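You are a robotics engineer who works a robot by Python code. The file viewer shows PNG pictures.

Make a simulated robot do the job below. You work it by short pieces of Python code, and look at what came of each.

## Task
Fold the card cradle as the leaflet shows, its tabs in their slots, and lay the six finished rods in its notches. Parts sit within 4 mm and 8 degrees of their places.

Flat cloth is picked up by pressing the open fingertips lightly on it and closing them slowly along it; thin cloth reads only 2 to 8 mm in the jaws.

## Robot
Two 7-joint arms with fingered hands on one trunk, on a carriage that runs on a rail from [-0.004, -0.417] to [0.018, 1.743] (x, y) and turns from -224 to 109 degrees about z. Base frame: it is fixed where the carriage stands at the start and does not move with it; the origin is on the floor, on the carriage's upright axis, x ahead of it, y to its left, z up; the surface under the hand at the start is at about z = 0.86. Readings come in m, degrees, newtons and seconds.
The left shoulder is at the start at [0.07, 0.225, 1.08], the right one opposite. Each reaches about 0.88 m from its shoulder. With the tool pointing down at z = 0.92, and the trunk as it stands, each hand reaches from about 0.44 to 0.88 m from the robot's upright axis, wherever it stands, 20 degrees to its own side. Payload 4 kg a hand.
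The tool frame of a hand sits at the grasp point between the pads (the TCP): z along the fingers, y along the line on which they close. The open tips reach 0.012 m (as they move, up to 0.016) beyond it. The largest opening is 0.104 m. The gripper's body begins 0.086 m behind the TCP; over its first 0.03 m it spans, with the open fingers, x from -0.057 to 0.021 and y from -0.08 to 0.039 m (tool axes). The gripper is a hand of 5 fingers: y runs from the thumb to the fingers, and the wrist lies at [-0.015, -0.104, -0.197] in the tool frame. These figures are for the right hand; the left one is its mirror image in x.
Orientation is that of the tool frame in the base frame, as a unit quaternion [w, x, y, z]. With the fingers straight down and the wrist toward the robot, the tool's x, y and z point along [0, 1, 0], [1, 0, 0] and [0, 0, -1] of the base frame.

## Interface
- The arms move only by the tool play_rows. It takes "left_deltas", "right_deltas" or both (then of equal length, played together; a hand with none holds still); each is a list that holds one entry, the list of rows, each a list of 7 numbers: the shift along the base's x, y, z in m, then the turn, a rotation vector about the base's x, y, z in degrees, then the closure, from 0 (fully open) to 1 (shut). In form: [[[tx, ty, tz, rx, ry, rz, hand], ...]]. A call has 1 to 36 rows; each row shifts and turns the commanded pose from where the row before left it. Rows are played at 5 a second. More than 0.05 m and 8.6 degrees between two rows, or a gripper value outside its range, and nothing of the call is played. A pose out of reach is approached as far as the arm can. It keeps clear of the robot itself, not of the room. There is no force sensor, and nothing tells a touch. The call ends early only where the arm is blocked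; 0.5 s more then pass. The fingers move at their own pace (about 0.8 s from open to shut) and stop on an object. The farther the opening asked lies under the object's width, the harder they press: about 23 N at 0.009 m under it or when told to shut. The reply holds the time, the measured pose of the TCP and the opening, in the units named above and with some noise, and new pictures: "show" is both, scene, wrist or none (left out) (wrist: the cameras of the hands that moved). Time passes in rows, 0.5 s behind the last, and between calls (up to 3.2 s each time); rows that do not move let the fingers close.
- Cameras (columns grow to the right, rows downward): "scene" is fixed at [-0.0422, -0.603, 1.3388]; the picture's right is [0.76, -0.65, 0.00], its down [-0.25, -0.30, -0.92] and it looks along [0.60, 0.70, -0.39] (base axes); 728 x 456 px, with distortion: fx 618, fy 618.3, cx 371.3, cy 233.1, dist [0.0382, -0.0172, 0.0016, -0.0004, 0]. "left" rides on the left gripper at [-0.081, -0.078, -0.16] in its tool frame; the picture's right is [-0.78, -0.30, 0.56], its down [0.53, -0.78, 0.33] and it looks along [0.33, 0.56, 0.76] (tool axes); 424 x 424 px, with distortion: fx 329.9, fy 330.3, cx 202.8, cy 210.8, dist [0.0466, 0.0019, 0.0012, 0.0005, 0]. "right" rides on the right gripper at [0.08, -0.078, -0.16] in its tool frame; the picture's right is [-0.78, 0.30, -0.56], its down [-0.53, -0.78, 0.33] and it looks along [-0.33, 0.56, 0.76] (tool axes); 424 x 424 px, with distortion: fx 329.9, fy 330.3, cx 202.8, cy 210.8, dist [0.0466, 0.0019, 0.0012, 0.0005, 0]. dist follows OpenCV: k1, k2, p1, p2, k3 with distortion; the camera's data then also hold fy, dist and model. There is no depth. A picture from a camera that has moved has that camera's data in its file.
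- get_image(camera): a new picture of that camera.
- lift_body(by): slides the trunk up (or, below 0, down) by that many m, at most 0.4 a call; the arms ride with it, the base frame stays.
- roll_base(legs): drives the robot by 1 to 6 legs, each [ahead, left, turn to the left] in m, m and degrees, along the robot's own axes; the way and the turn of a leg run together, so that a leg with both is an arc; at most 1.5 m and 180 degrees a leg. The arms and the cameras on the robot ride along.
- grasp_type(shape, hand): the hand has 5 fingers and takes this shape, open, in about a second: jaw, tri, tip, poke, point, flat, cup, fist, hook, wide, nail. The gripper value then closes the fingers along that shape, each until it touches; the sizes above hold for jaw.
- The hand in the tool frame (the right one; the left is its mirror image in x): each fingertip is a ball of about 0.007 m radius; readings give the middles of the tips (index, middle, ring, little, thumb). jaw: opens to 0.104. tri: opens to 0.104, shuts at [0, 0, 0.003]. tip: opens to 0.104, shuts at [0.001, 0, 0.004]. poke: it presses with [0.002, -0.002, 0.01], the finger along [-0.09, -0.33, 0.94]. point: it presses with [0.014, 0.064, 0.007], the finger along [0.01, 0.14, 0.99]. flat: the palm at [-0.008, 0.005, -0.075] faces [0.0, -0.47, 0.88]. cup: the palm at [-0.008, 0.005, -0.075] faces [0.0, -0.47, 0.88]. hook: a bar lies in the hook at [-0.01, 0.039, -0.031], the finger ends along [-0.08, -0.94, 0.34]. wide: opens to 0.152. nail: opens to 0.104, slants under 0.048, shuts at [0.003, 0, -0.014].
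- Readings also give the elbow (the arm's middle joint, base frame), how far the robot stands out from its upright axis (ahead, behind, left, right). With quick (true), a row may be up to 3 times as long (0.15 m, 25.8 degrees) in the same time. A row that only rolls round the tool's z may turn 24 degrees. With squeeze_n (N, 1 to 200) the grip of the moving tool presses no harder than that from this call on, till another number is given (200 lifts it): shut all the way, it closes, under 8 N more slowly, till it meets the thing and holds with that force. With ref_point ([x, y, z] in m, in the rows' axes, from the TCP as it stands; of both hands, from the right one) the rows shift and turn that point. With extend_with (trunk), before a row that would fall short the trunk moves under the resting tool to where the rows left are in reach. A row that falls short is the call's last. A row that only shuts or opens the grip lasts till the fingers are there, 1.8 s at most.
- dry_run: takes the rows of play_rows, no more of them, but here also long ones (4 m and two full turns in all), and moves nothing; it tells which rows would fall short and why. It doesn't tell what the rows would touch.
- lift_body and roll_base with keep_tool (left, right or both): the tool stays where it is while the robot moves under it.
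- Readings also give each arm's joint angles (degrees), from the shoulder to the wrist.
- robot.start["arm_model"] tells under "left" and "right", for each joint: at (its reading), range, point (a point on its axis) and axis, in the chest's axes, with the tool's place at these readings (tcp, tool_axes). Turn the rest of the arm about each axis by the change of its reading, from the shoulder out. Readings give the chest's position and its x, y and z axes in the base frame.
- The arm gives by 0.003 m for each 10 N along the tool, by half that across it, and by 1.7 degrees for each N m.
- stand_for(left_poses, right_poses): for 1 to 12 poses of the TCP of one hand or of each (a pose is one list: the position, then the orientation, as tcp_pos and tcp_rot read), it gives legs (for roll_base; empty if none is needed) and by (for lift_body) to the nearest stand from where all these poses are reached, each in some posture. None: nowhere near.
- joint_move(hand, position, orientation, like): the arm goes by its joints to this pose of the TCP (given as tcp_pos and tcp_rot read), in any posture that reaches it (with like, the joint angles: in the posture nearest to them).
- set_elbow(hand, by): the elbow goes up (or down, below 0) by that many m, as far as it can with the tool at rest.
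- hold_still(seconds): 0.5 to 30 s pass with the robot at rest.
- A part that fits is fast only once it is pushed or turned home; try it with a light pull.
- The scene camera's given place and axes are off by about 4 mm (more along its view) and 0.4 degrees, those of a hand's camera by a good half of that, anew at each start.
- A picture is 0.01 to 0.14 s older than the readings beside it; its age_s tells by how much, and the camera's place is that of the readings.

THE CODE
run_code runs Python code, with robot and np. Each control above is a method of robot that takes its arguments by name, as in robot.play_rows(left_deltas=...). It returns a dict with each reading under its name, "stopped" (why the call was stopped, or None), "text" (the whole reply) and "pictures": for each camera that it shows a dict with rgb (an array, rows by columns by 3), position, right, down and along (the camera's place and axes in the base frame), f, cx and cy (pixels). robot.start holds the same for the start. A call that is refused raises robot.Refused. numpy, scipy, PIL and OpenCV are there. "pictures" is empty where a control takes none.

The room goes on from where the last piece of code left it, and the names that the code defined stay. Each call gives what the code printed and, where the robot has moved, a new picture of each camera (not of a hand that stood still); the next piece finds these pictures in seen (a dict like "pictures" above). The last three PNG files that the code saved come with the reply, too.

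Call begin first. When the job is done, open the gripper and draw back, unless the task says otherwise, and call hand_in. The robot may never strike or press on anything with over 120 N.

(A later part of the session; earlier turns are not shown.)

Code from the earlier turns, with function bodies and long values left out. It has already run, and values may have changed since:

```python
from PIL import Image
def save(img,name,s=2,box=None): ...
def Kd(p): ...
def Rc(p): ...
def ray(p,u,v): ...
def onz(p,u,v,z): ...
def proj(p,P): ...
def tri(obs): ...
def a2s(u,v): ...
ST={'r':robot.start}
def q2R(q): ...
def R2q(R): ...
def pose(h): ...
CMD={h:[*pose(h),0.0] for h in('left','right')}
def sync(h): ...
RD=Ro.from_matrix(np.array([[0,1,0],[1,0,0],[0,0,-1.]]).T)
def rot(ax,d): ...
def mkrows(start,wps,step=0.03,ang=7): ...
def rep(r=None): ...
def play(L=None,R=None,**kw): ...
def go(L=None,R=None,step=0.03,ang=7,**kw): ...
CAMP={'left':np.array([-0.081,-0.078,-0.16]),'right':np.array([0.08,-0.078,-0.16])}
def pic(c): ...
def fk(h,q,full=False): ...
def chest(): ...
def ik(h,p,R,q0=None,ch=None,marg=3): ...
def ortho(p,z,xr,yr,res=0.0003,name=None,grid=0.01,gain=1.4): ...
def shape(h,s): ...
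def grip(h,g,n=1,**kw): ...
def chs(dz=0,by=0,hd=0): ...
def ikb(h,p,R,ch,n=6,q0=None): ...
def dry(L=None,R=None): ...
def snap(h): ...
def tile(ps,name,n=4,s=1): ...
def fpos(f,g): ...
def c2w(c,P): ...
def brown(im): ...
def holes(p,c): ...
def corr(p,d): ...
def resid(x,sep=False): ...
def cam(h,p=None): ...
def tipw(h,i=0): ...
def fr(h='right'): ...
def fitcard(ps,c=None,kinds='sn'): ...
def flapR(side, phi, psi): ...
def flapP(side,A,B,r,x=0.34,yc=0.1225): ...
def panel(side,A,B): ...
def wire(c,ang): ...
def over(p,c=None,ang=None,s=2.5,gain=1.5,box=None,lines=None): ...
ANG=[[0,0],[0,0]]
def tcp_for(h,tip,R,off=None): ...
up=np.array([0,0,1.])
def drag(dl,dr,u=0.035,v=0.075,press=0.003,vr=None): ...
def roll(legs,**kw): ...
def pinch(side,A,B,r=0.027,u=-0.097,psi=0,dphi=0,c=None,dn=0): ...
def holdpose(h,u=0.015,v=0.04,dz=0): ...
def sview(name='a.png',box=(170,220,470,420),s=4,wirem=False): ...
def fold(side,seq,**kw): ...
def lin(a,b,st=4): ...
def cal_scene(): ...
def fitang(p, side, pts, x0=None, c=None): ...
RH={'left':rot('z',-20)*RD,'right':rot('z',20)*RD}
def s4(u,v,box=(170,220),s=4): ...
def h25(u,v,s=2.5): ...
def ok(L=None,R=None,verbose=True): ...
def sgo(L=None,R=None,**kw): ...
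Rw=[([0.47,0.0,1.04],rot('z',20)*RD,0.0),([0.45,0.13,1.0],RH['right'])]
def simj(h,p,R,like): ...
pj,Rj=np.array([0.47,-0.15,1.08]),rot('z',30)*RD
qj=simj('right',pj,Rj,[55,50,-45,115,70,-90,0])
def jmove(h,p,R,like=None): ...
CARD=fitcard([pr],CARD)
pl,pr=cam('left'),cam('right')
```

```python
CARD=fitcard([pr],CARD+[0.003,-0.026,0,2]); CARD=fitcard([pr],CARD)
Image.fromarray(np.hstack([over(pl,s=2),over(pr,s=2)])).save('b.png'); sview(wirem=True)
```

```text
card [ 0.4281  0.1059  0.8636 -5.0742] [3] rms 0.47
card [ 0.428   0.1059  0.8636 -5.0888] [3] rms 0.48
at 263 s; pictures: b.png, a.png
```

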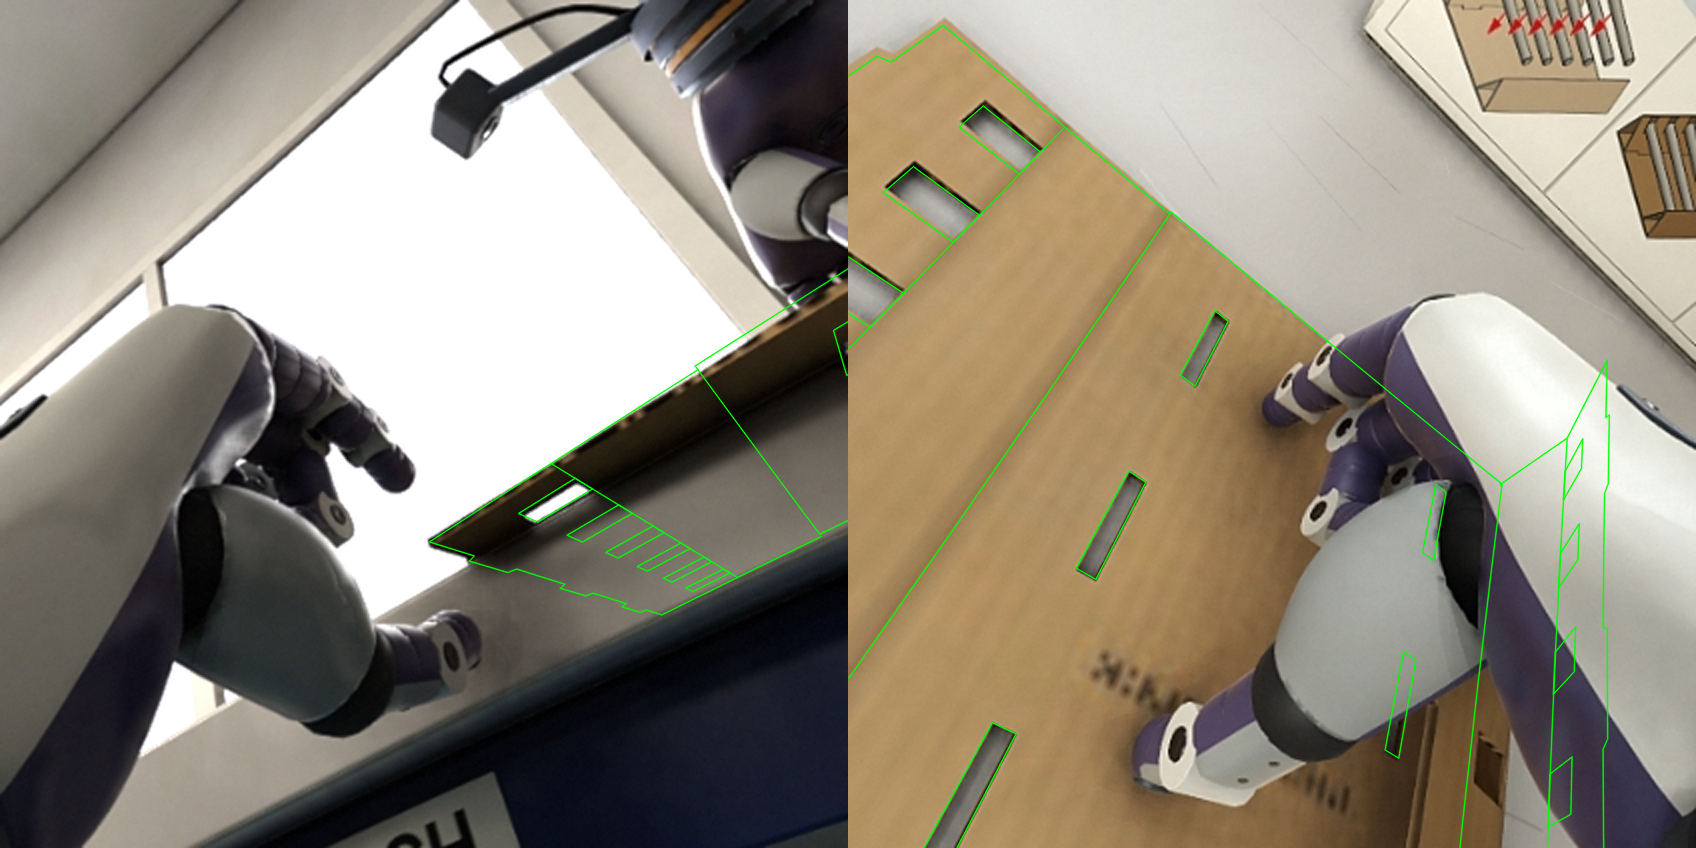

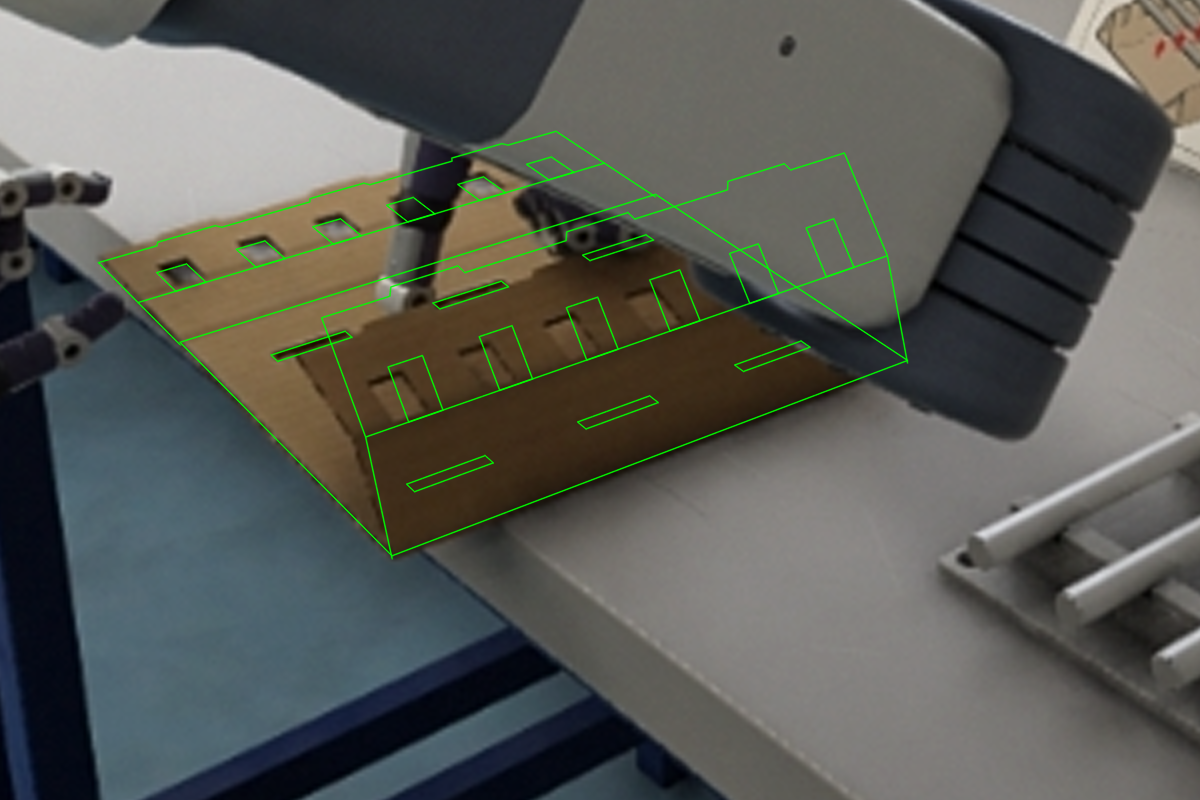

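```python
ANG[0]=[112,55]
go(L=[pinch(1,0,0,u=-0.100)],step=0.008); fr('left')
go(R=[(CMD['right'][0]-0.002*up,None)]); fr('right')
grip('left',0.85,1,squeeze_n=12); grip('left',1.0,2); fr('left')
a=over(cam('left'),s=2)
fold(1,lin((0,0),(45,4)),u=-0.100); fr('left'); fr('right')
ANG[1]=[45,4]
Image.fromarray(np.hstack([a,over(cam('left'),s=2)])).save('b.png')
```

```text
l cmd [0.3387 0.2755 0.8644] meas [0.3391 0.2778 0.8635] ix [0.0005, 0.027, 0.0036] th [-0.0003, -0.0291, 0.0029] W [0.3427 0.2778 0.8905] [0.342  0.2773 0.8344] 0.0415
r cmd [0.4418 0.127  0.8653] meas [0.4429 0.1277 0.8716] ix [-0.0005, 0.0516, 0.0041] th [0.0005, -0.0556, 0.0012] W [0.4945 0.125  0.868 ] [0.3874 0.1306 0.8699] 0.0871
l cmd [0.3387 0.2755 0.8644] meas [0.3389 0.2784 0.8628] ix [-0.0021, 0.0046, 0.0043] th [0.0005, -0.0078, 0.0019] W [0.343  0.2759 0.8674] [0.3409 0.2787 0.855 ] 0.001
l cmd [0.3366 0.2518 0.9152] meas [0.3377 0.2532 0.9152] ix [-0.0025, 0.004, 0.0033] th [0.0003, -0.0094, 0.002] W [0.3406 0.2483 0.9159] [0.3403 0.2603 0.9093] 0.0031
r cmd [0.4418 0.127  0.8653] meas [0.4434 0.1261 0.8714] ix [0.0012, 0.0508, 0.0042] th [0.0008, -0.0573, 0.0006] W [0.4943 0.125  0.8679] [0.3862 0.1295 0.87  ] 0.0868
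at 276 s; pictures: scene, left, b.png
```

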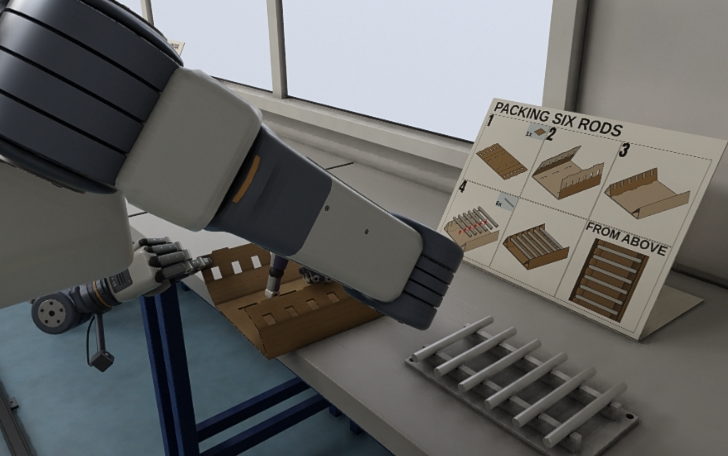

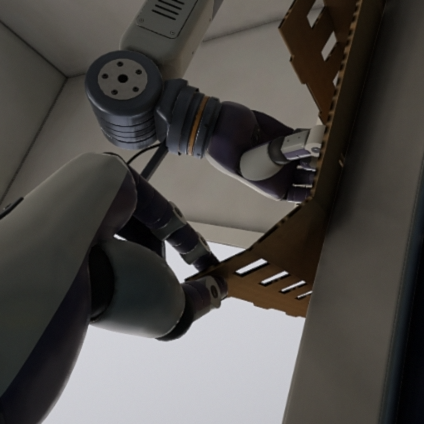

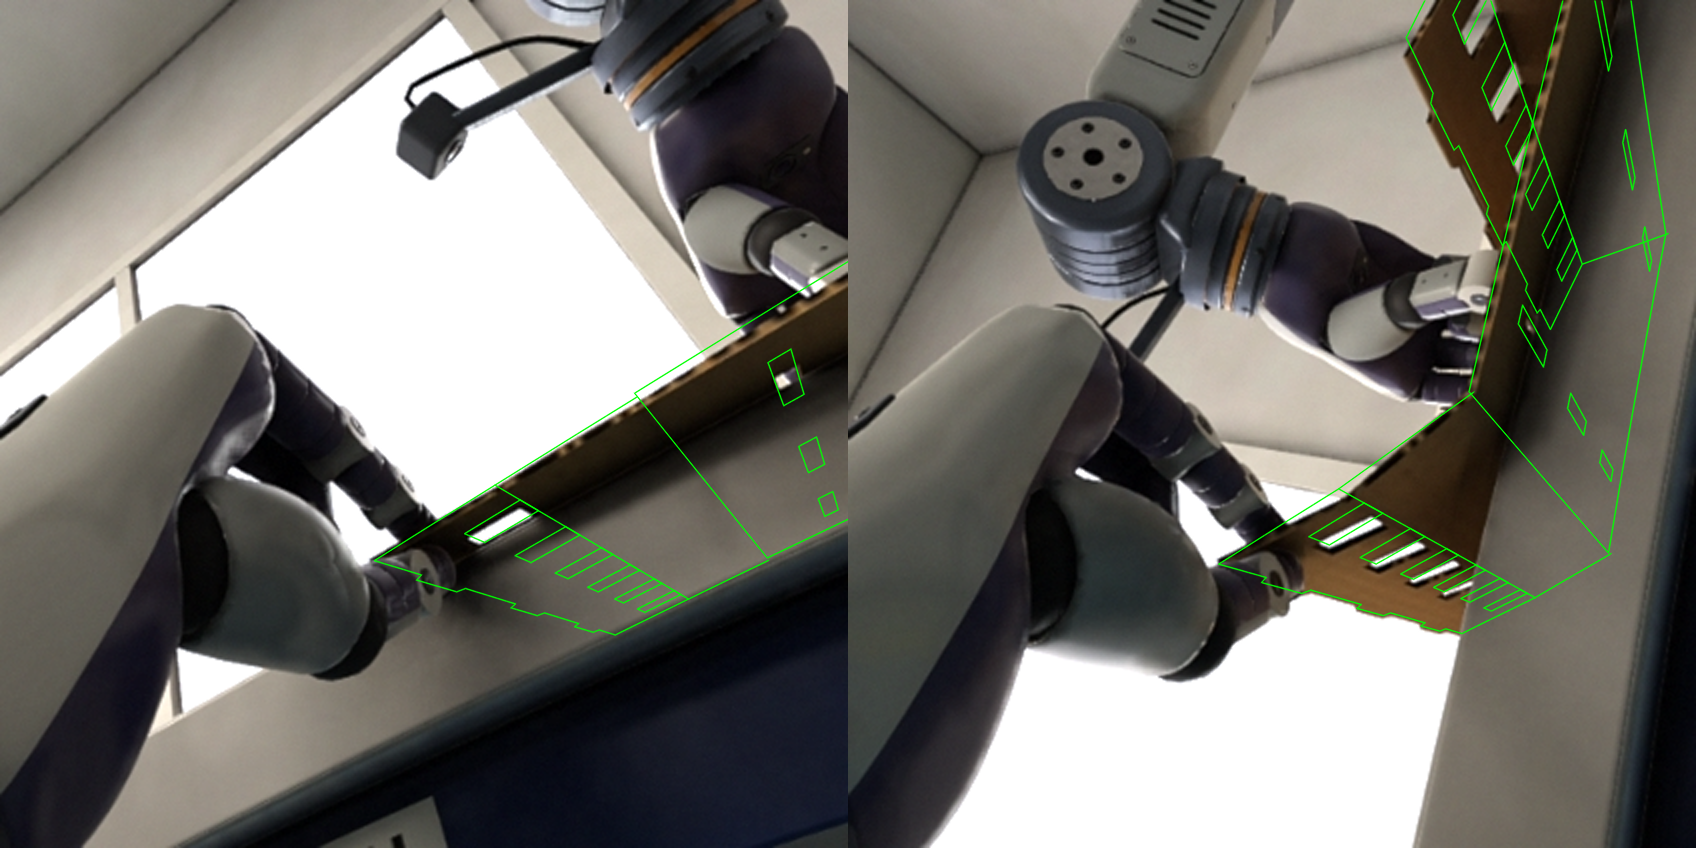

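```python
print(ok(L=[pinch(1,A,2,u=-0.1) for A in (60,80,100,120,140,160)]))
fold(1,lin((45,4),(108,0)),u=-0.100); fr('left'); fr('right')
ANG[1]=[102,15]
Image.fromarray(np.hstack([over(cam('left'),s=2),over(cam('right'),s=2)])).save('b.png')
```

```text
True
l cmd [0.3303 0.181  0.9293] meas [0.3314 0.1819 0.9306] ix [-0.0019, 0.0054, 0.0036] th [-0.0008, -0.0084, 0.0023] W [0.3346 0.1771 0.9271] [0.3344 0.1899 0.9324] 0.0034
r cmd [0.4418 0.127  0.8653] meas [0.4435 0.1263 0.8714] ix [0.0002, 0.0511, 0.004] th [0.0008, -0.0573, 0.0006] W [0.4946 0.1243 0.8681] [0.3863 0.1295 0.87  ] 0.0859
at 282 s; pictures: scene, left, b.png
```

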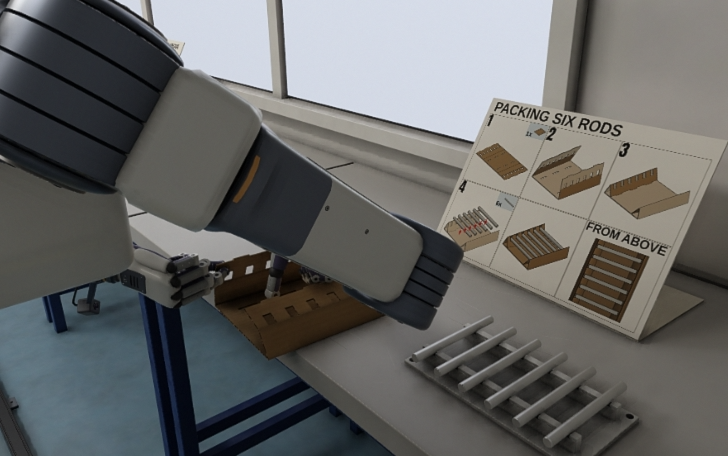

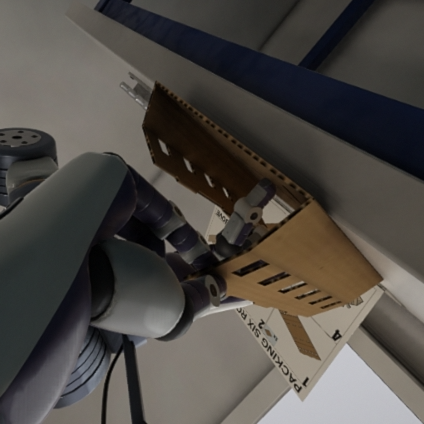

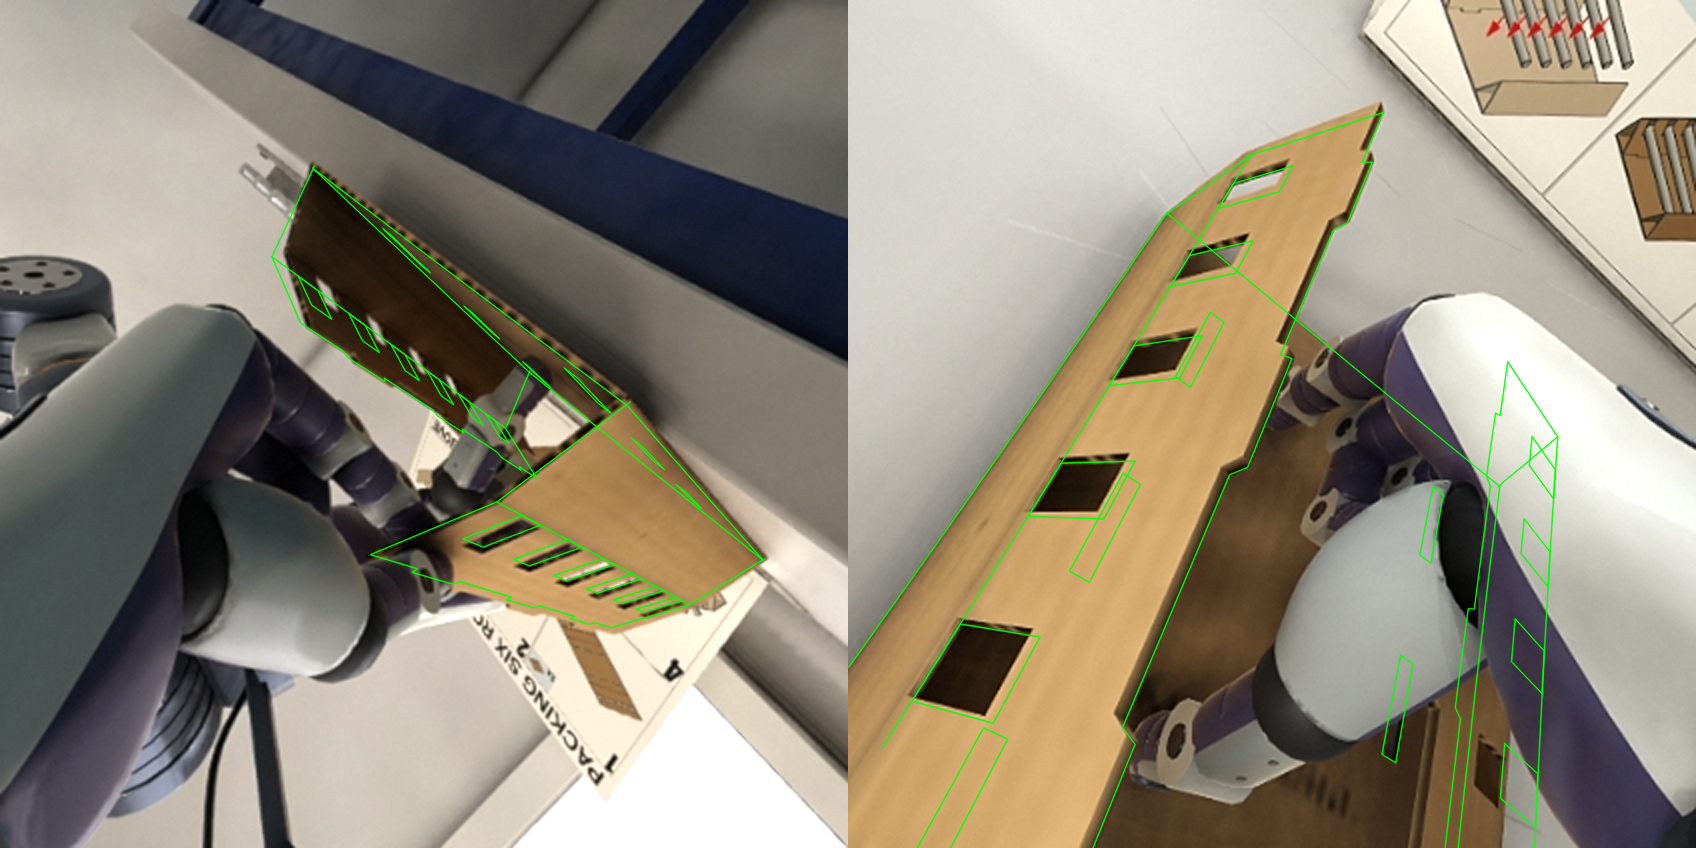

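```python
fold(1,lin((108,0),(121,0)),u=-0.100); fr('left'); fr('right')
ANG[1]=[115,15]; a=over(cam('right'),s=2)
robot.hold_still(seconds=1.0)
fold(1,lin((121,0),(84,0)),u=-0.100)
grip('left',0.6,2); fr('left')
ANG[1]=[82,0]
Image.fromarray(np.hstack([a,over(cam('left'),s=2)])).save('b.png')
sgo(L=[pinch(1,84,0,u=-0.15)],step=0.012)
sgo(R=[(CMD['right'][0]+0.02*up,None),(CMD['right'][0]+[0,0.01,0.10],None)],step=0.012); rep()
```

```text
l cmd [0.329  0.1666 0.9222] meas [0.3306 0.1661 0.9249] ix [-0.0023, 0.0052, 0.004] th [0.0002, -0.0072, 0.0021] W [0.3343 0.1625 0.9202] [0.3332 0.1719 0.9288] 0.0025
r cmd [0.4418 0.127  0.8653] meas [0.4431 0.1261 0.8714] ix [0.0009, 0.0519, 0.0038] th [0.0017, -0.0564, 0.0006] W [0.495  0.1247 0.8683] [0.3868 0.1303 0.87  ] 0.0857
l cmd [0.3329 0.2102 0.9332] meas [0.3335 0.208  0.9341] ix [-0.0002, 0.0284, 0.0042] th [0.0, -0.0289, 0.0038] W [0.3351 0.1795 0.9368] [0.3399 0.2363 0.9312] 0.0414
left [0.2844 0.2133 0.9335] err mm [ 1.3 -1.3  0.3] deg [ 0.   0.3 -0.1] w 0.0414 J [-18.3, 72.6, -63.8, 122.0, -127.3, -54.3, 63.5]
right [0.4426 0.1363 0.9666] err mm [ 0.8 -0.7  1.3] deg [ 0.  -0.  -0.1] w 0.0908 J [58.5, -0.2, -83.0, 102.7, 22.0, -106.2, 90.5]
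t 298.4 stopped None
at 299 s; pictures: scene, right, left, b.png
```

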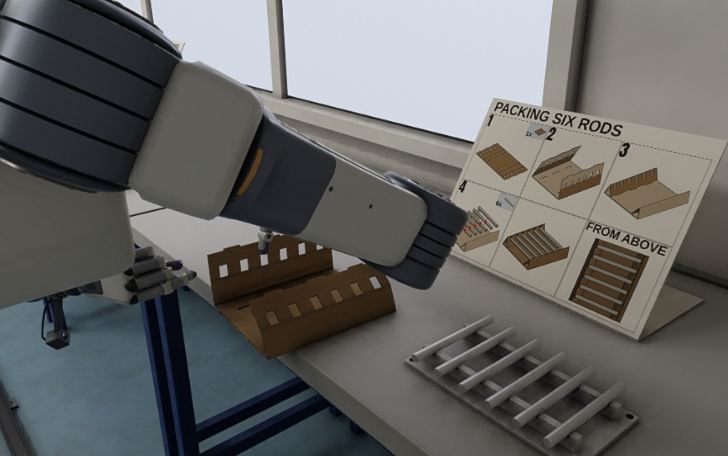

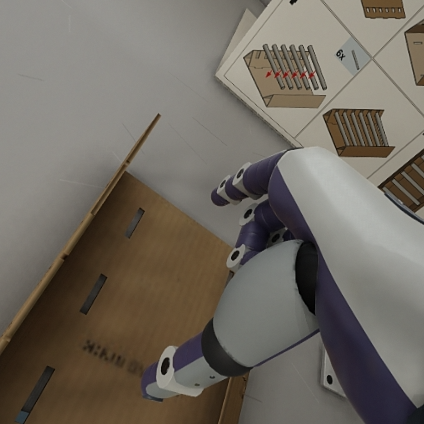

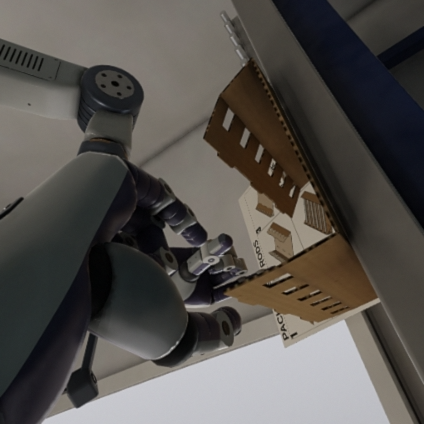

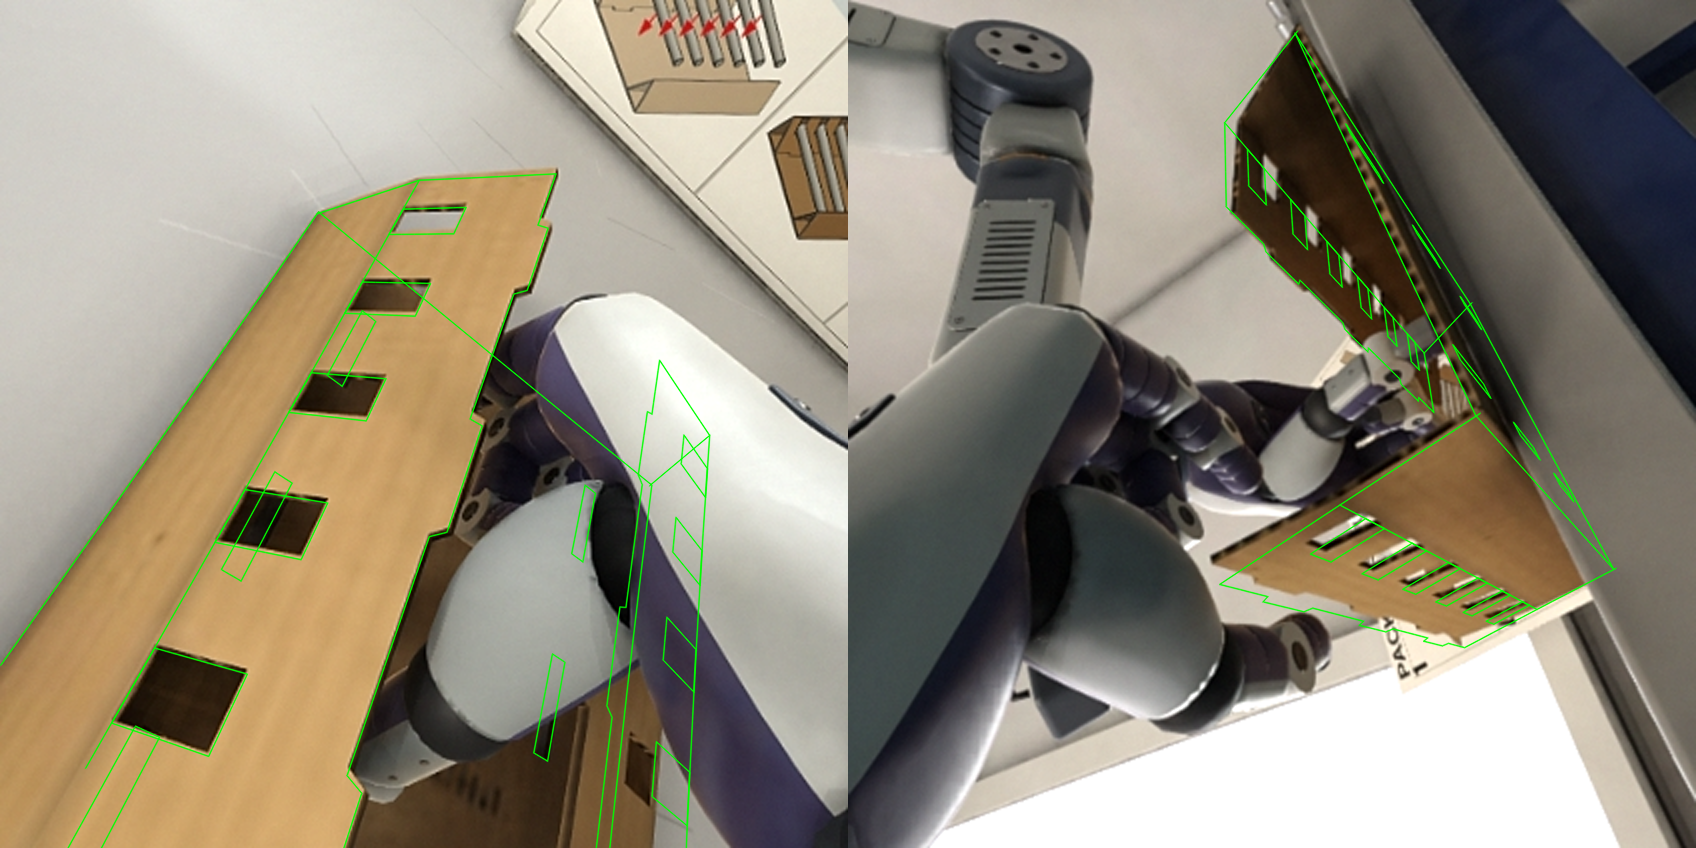

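```python
ANG=[[108,28],[87,0]]
R0f=flapR(1,0,0)
Lw=[([0.275,0.315,0.92],flapR(1,20,0)),([0.28,0.33,0.93],R0f),([0.33,0.355,1.0],rot('y',-45)*RD),([0.47,0.30,1.02],rot('z',-40)*RD)]
sgo(L=Lw); rep()
sgo(R=[([0.45,0.12,1.03],None),([0.46,-0.05,1.02],rot('z',60)*RD)])
sgo(L=[([0.47,0.24,1.02],rot('z',-75)*RD,0.0)])
pl,pr=cam('left'),cam('right'); CARD=fitcard([pl,pr],CARD,'s')
Image.fromarray(np.hstack([over(pl,s=2),over(pr,s=2)])).save('a.png'); rep()
```

```text
left [0.4728 0.2991 1.0205] err mm [ 2.8 -0.9  0.5] deg [-0.2  0.2 -0.1] w 0.0414 J [-34.8, 134.1, 0.9, 119.8, -20.3, 4.1, 126.4]
right [0.4409 0.1359 0.9658] err mm [-0.9 -1.1  0.5] deg [ 0.1 -0.1 -0.1] w 0.0908 J [58.5, -0.3, -83.0, 102.7, 22.1, -106.3, 90.5]
t 307.3 stopped None
card [ 0.4284  0.1056  0.8636 -4.9348] [5, 2] rms 0.51
left [0.4712 0.2398 1.0201] err mm [ 1.2 -0.2  0.1] deg [0.2 0.1 0.3] w 0.0959 J [-49.6, 130.1, 23.5, 110.9, -28.4, 28.0, 109.1]
right [ 0.4582 -0.0515  1.0192] err mm [-1.8 -1.5 -0.8] deg [-0.   0.  -0.4] w 0.0908 J [73.7, 47.9, -82.7, 121.7, 68.4, -55.8, 16.3]
t 313.1 stopped None
at 314 s; pictures: scene, right, left, a.png
```

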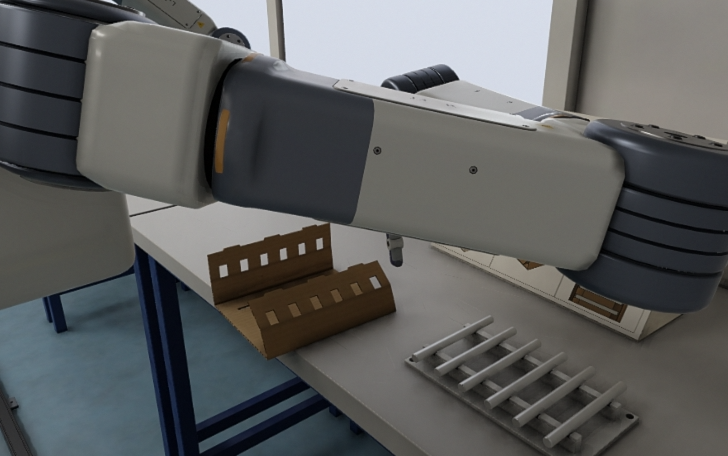

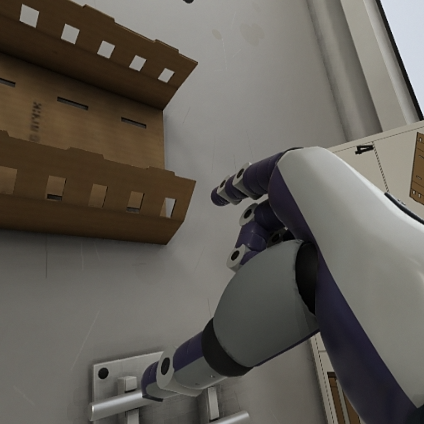

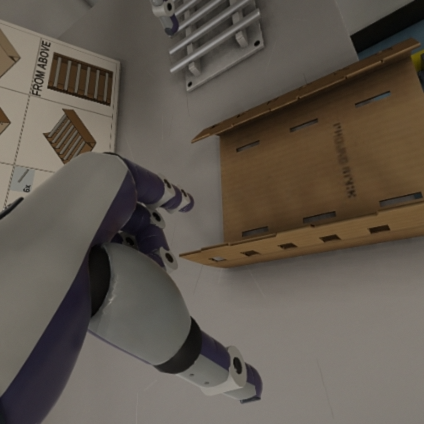

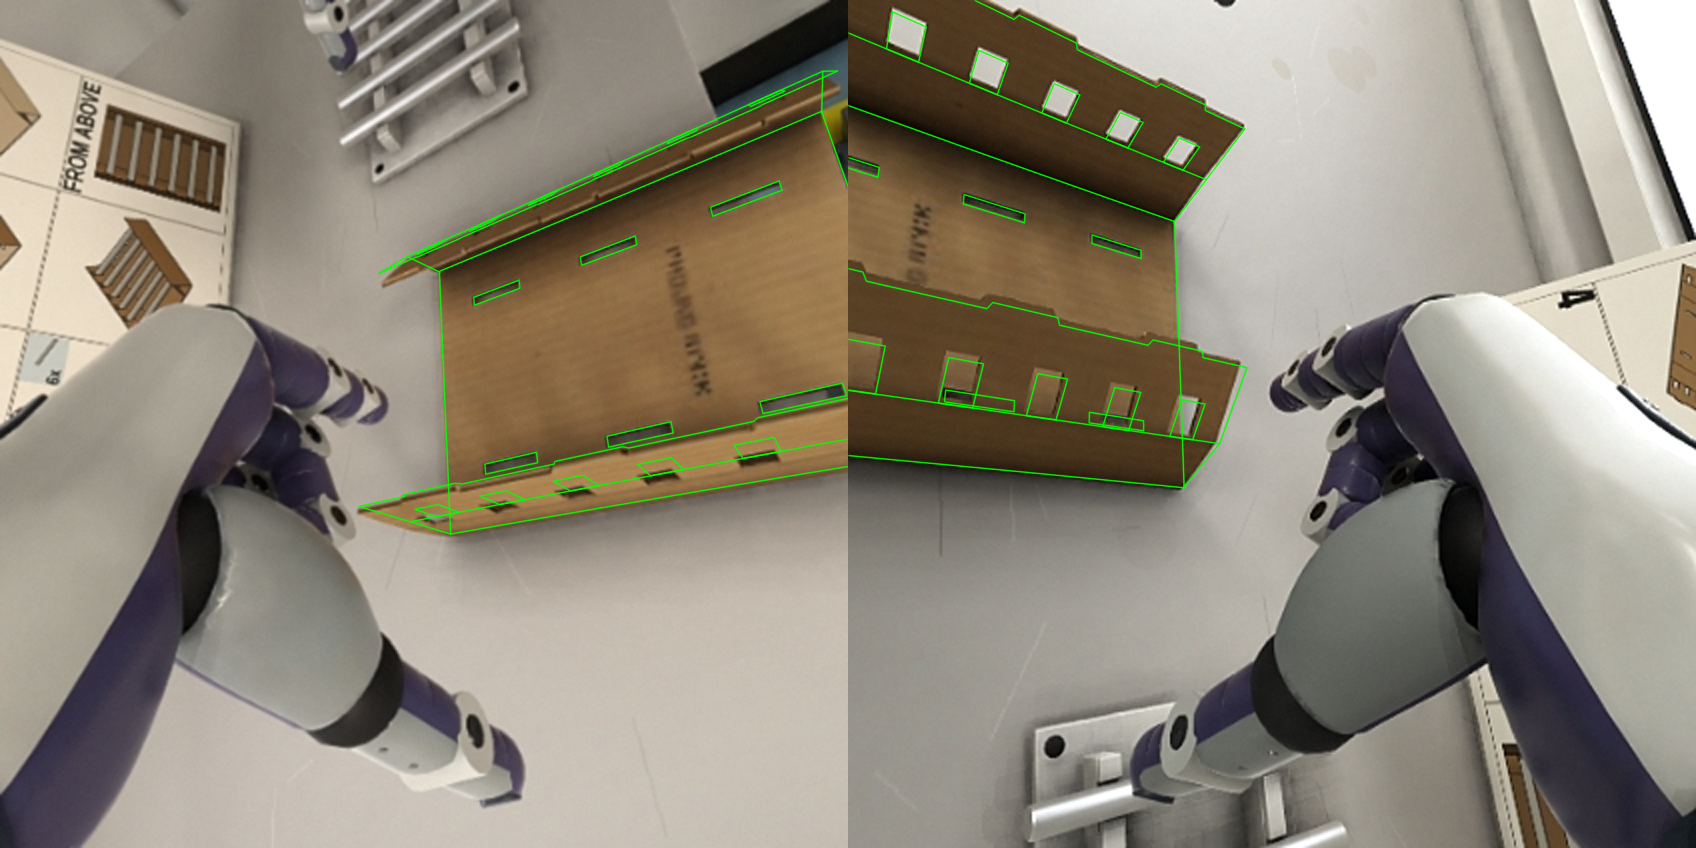

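```python
ANG=[[110,34],[84,8]]
sgo(L=[([0.47,0.24,1.06],None)])
pj,Rj=np.array([0.47,0.17,1.08]),rot('z',-30)*RD
qj=simj('left',pj,Rj,[55,50,-45,115,70,-90,0])
jmove('left',pj,Rj,qj)
sgo(R=[([0.46,-0.25,1.02],rot('z',70)*RD)])
roll([[0.002,0.215,0]]); rep()
```

```text
[ 48.  49. -41. 130.  57. -86.  31.] 1.1983210471898272e-05
0.0 tcp [0.47 0.24 1.06] wrist [0.46 0.34 1.26] elbow [0.23 0.49 1.43] cam [0.37 0.29 1.22]
0.12 tcp [0.52 0.28 1.11] wrist [0.43 0.4  1.27] elbow [0.18 0.53 1.42] cam [0.37 0.32 1.23]
0.25 tcp [0.56 0.33 1.16] wrist [0.4  0.43 1.27] elbow [0.13 0.56 1.38] cam [0.38 0.34 1.23]
0.38 tcp [0.58 0.38 1.17] wrist [0.38 0.44 1.26] elbow [0.1  0.57 1.33] cam [0.39 0.34 1.23]
0.5 tcp [0.58 0.4  1.16] wrist [0.37 0.43 1.24] elbow [0.09 0.58 1.27] cam [0.41 0.33 1.22]
0.62 tcp [0.57 0.39 1.12] wrist [0.38 0.4  1.23] elbow [0.1  0.57 1.22] cam [0.42 0.31 1.22]
0.75 tcp [0.55 0.33 1.09] wrist [0.38 0.36 1.23] elbow [0.14 0.55 1.17] cam [0.42 0.26 1.21]
0.88 tcp [0.52 0.24 1.08] wrist [0.39 0.3  1.25] elbow [0.19 0.53 1.14] cam [0.4  0.2  1.22]
1.0 tcp [0.47 0.17 1.08] wrist [0.39 0.24 1.28] elbow [0.25 0.49 1.13] cam [0.36 0.14 1.24]
left [0.4704 0.1696 1.0796] err mm [0. 0. 0.] deg [0. 0. 0.] w 0.0959 J [47.3, 48.7, -39.7, 129.8, 57.1, -86.6, 31.0]
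right [ 0.4582 -0.0515  1.0193] err mm [-1.8 -1.5 -0.7] deg [-0.  -0.1 -0.4] w 0.0908 J [74.4, 48.0, -83.4, 121.7, 68.7, -55.3, 16.4]
t 321.2 stopped None
[0.0035, 0.2319, -0.2] [0.0025, 0.2332, 1.2774] None
left [0.4729 0.3847 1.0799] err mm [0. 0. 0.] deg [0. 0. 0.] w 0.0959 J [47.9, 49.0, -40.5, 129.7, 57.2, -86.4, 31.3]
right [ 0.4588 -0.036   1.0198] err mm [0. 0. 0.] deg [0. 0. 0.] w 0.0908 J [72.3, 75.2, -80.6, 112.8, 106.0, -54.4, -40.6]
t 325.9 stopped None
at 326 s; pictures: scene, right, left
```

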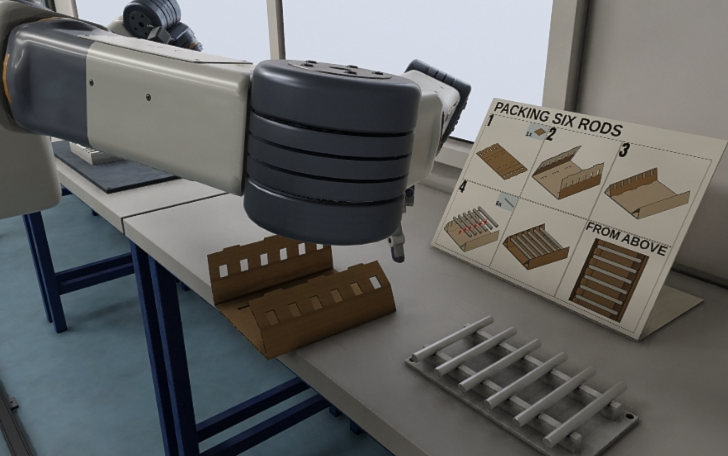

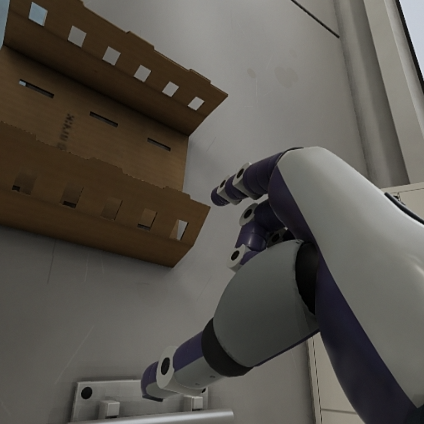

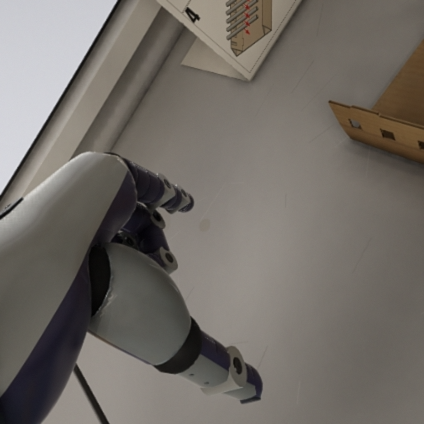

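```python
R0f=flapR(-1,0,0)
p,R=pinch(-1,110,34,u=-0.15)
Rw=[([0.33,-0.11,1.0],rot('y',-45)*RD,0.6),([0.275,-0.07,0.93],R0f),([0.265,-0.01,0.925],flapR(-1,70,0)),(p,R)]
print(p,ok(R=Rw+[pinch(-1,A,B) for A,B in [(110,34),(108,70),(106,100),(108,125),(112,138)]]))
sgo(R=Rw); rep()
RH['left']=rot('z',CARD[3])*RD
sgo(L=[holdpose('left',u=0.012,v=0.016,dz=0.13)])
pl,pr=cam('left'),cam('right')
Image.fromarray(np.hstack([over(pl,s=2),over(pr,s=2)])).save('a.png')
```

```text
[0.2705 0.0676 0.9176] True
left [0.4742 0.3859 1.0799] err mm [1.3 1.2 0. ] deg [ 0.2 -0.   0. ] w 0.0959 J [48.0, 49.1, -40.5, 129.7, 57.3, -86.4, 31.4]
right [0.2716 0.0674 0.9142] err mm [ 1.1 -0.2 -3.4] deg [0.1 0.4 0.1] w 0.0405 J [-17.1, 58.1, -71.3, 138.8, -63.2, -59.5, -52.1]
t 342.0 stopped None
at 346 s; pictures: scene, right, left, a.png
```

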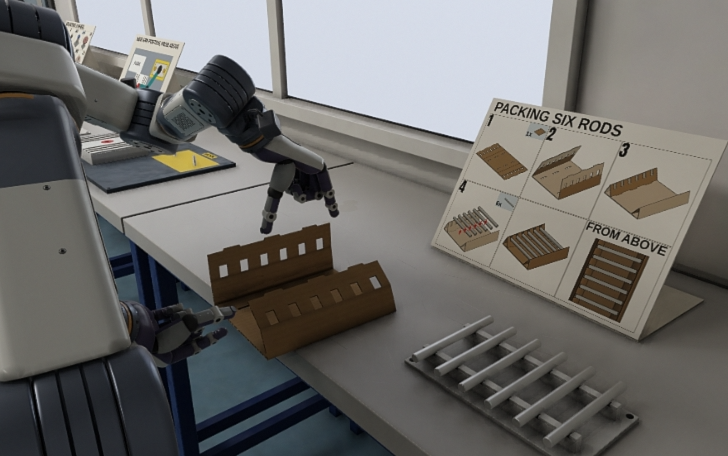

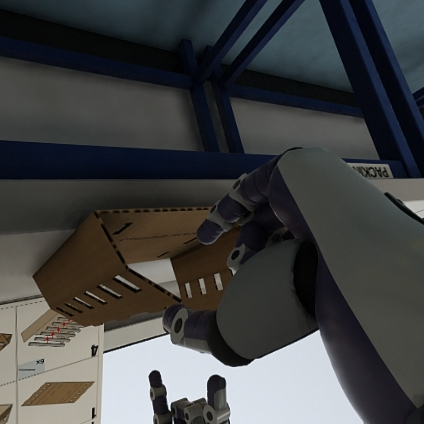

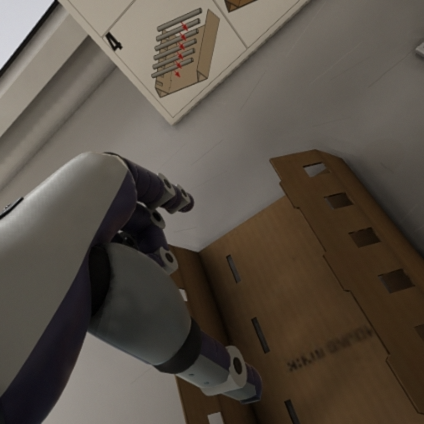

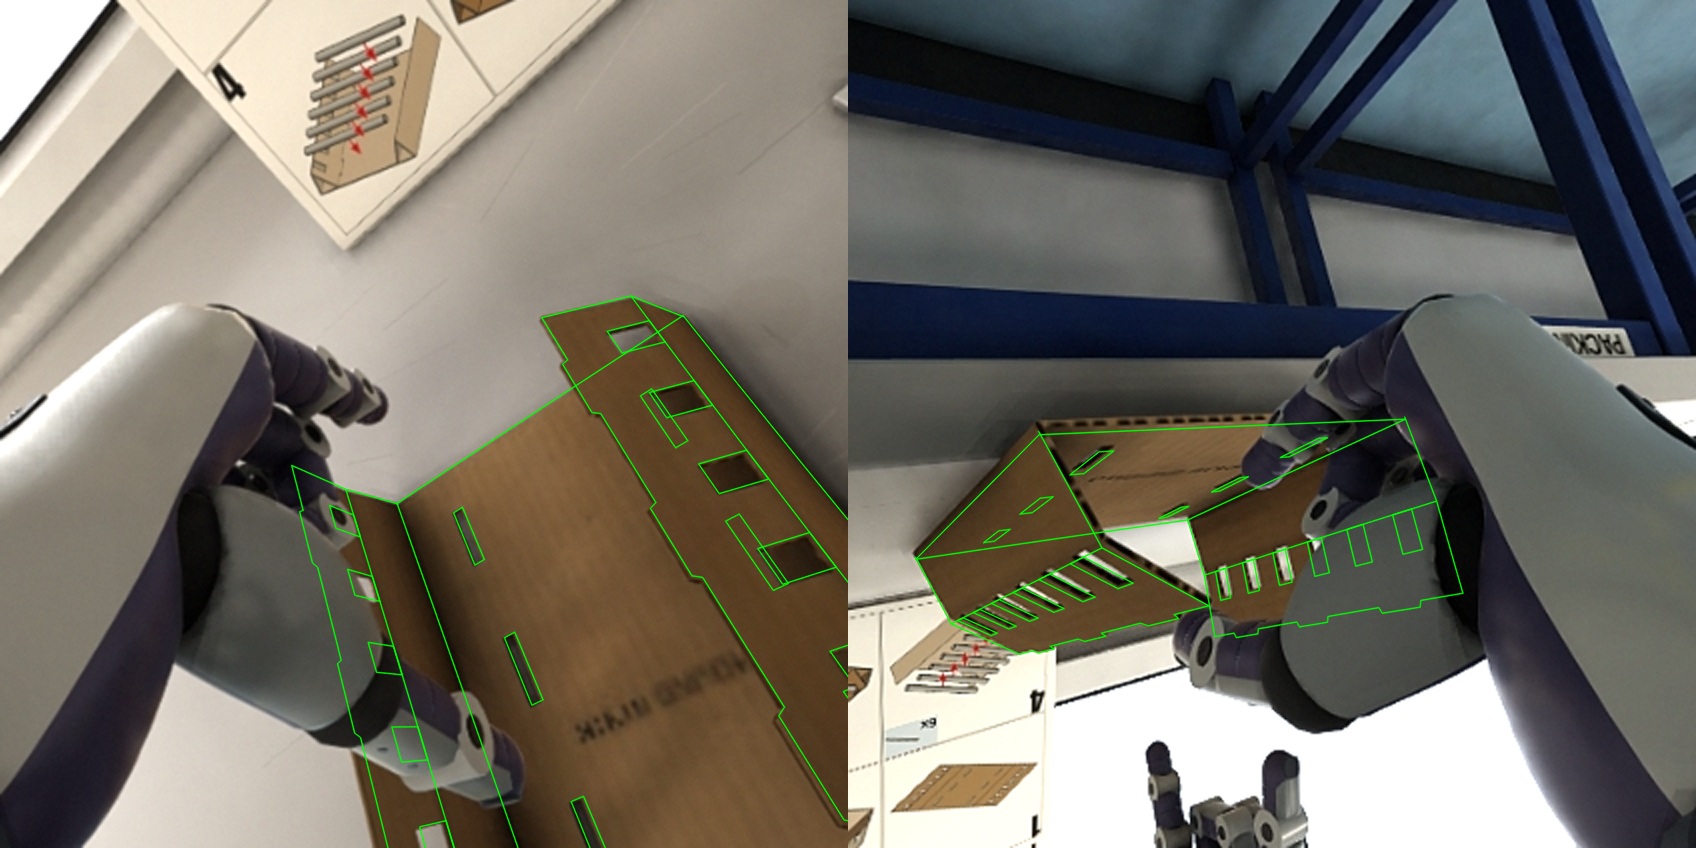

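```python
sgo(L=[holdpose('left',u=0.012,v=0.016,dz=0.015)],step=0.015); go(L=[holdpose('left',u=0.012,v=0.016,dz=-0.008)],step=0.005); fr('left')
sgo(R=[pinch(-1,110,34,u=-0.099)],step=0.01); fr()
grip('right',0.85,1,squeeze_n=15); grip('right',1.0,2); fr()
def both(name='a.png',**kw):
    pl,pr=cam('left'),cam('right'); Image.fromarray(np.hstack([over(pl,s=2,**kw),over(pr,s=2,**kw)])).save(name); return pl,pr
pl,pr=both()
```

```text
l cmd [0.4417 0.1205 0.8653] meas [0.4412 0.12   0.8694] ix [0.0007, 0.0574, 0.0028] th [0.0012, -0.0602, 0.002] W [0.4985 0.1157 0.8669] [0.3813 0.1264 0.867 ] 0.0956
r cmd [0.3213 0.0632 0.9176] meas [0.3219 0.0646 0.9147] ix [-0.0003, 0.0272, 0.0035] th [0.0003, -0.0281, 0.0031] W [0.3267 0.0805 0.8929] [0.3237 0.0476 0.9372] 0.0405
r cmd [0.3213 0.0632 0.9176] meas [0.3224 0.0639 0.9149] ix [0.0025, 0.0045, 0.0037] th [-0.0002, -0.0068, 0.0038] W [0.3261 0.0642 0.9098] [0.3259 0.0597 0.9205] 0.0004
at 357 s; pictures: scene, right, left, a.png
```

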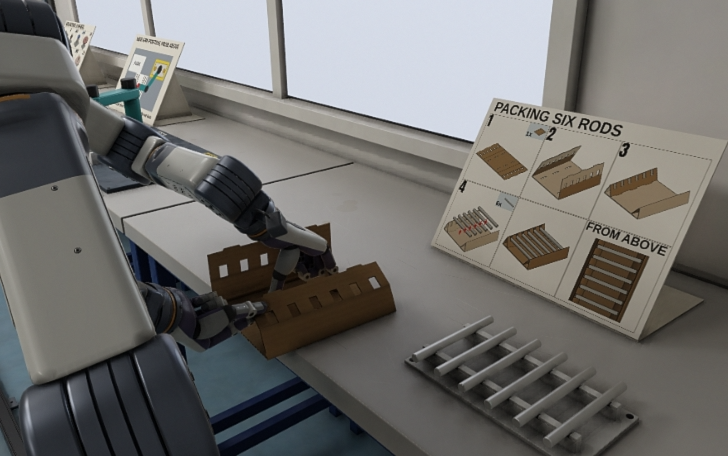

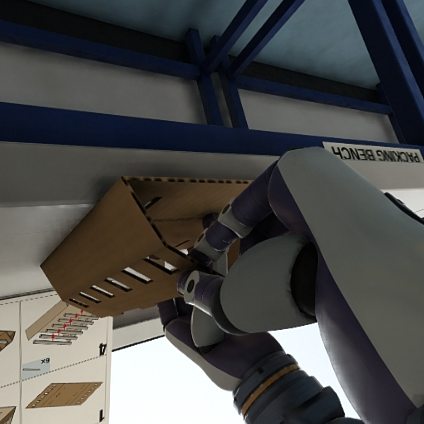

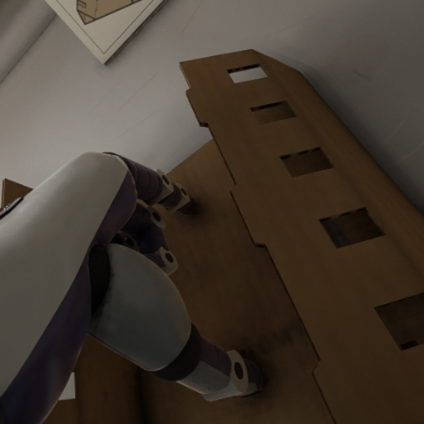

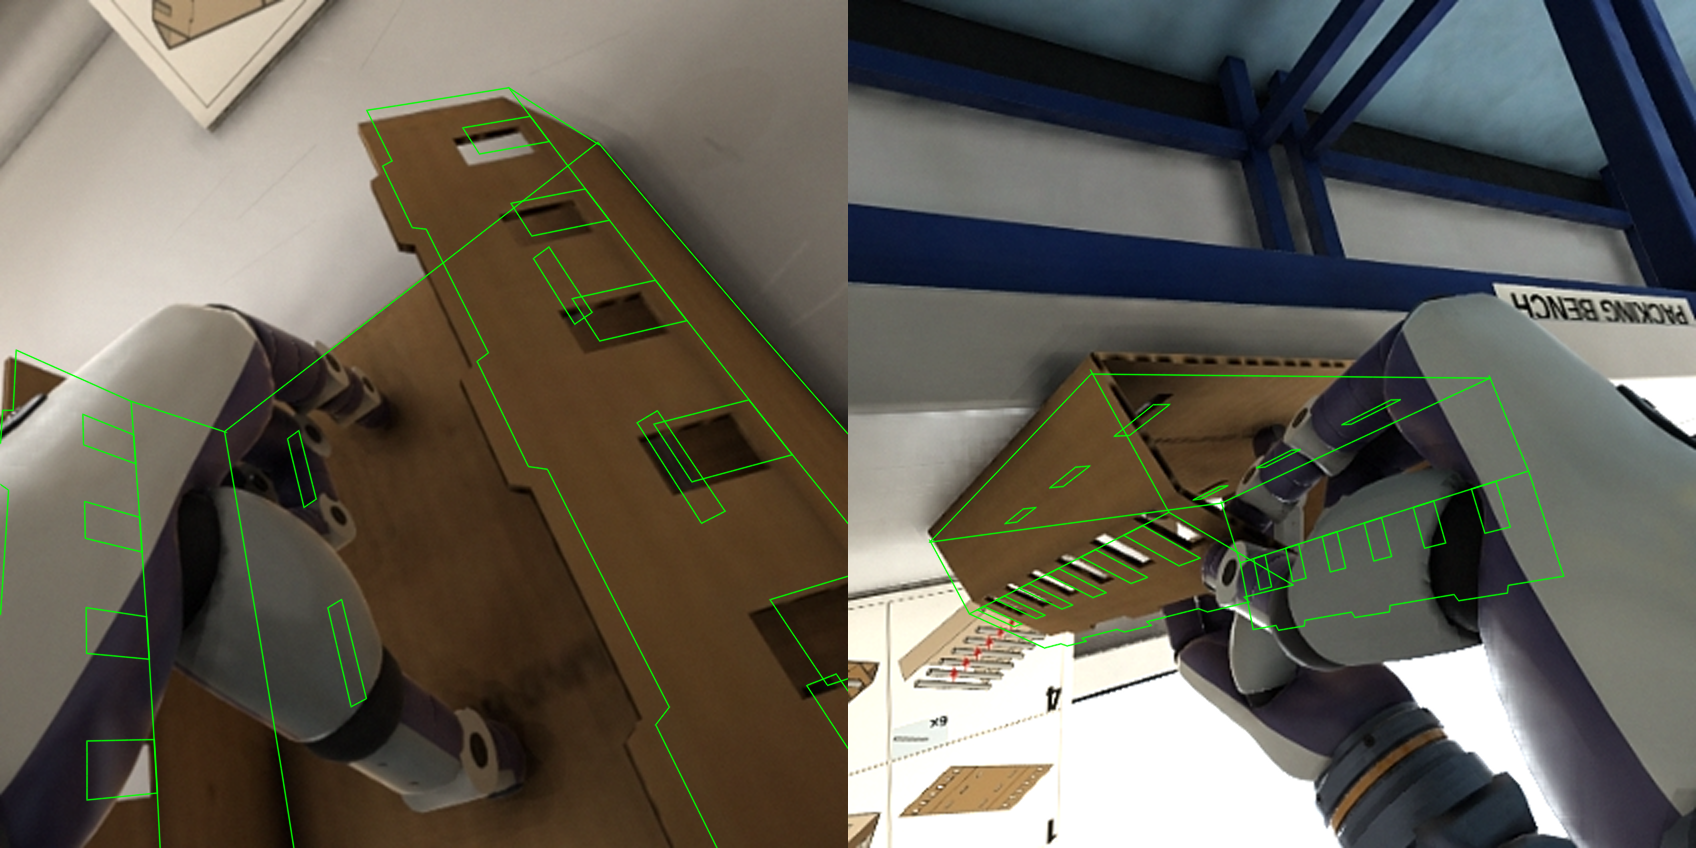

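```python
fold(-1,lin((110,34),(106,100)),u=-0.099); fr(); fr('left')
ANG[0]=[106,100]; pl,pr=both(); sview('b.png',wirem=True)
```

```text
r cmd [0.3211 0.0608 0.8896] meas [0.3222 0.0602 0.8865] ix [0.0054, 0.0053, 0.0043] th [0.0023, -0.0063, 0.0024] W [0.3259 0.0527 0.8841] [0.3247 0.0607 0.8932] 0.0003
l cmd [0.4417 0.1205 0.8653] meas [0.4432 0.1202 0.8711] ix [0.0001, 0.0526, 0.0043] th [-0.0023, -0.0565, 0.0009] W [0.4957 0.1159 0.8674] [0.3867 0.1226 0.8696] 0.087
at 365 s; pictures: scene, right, a.png, b.png
```

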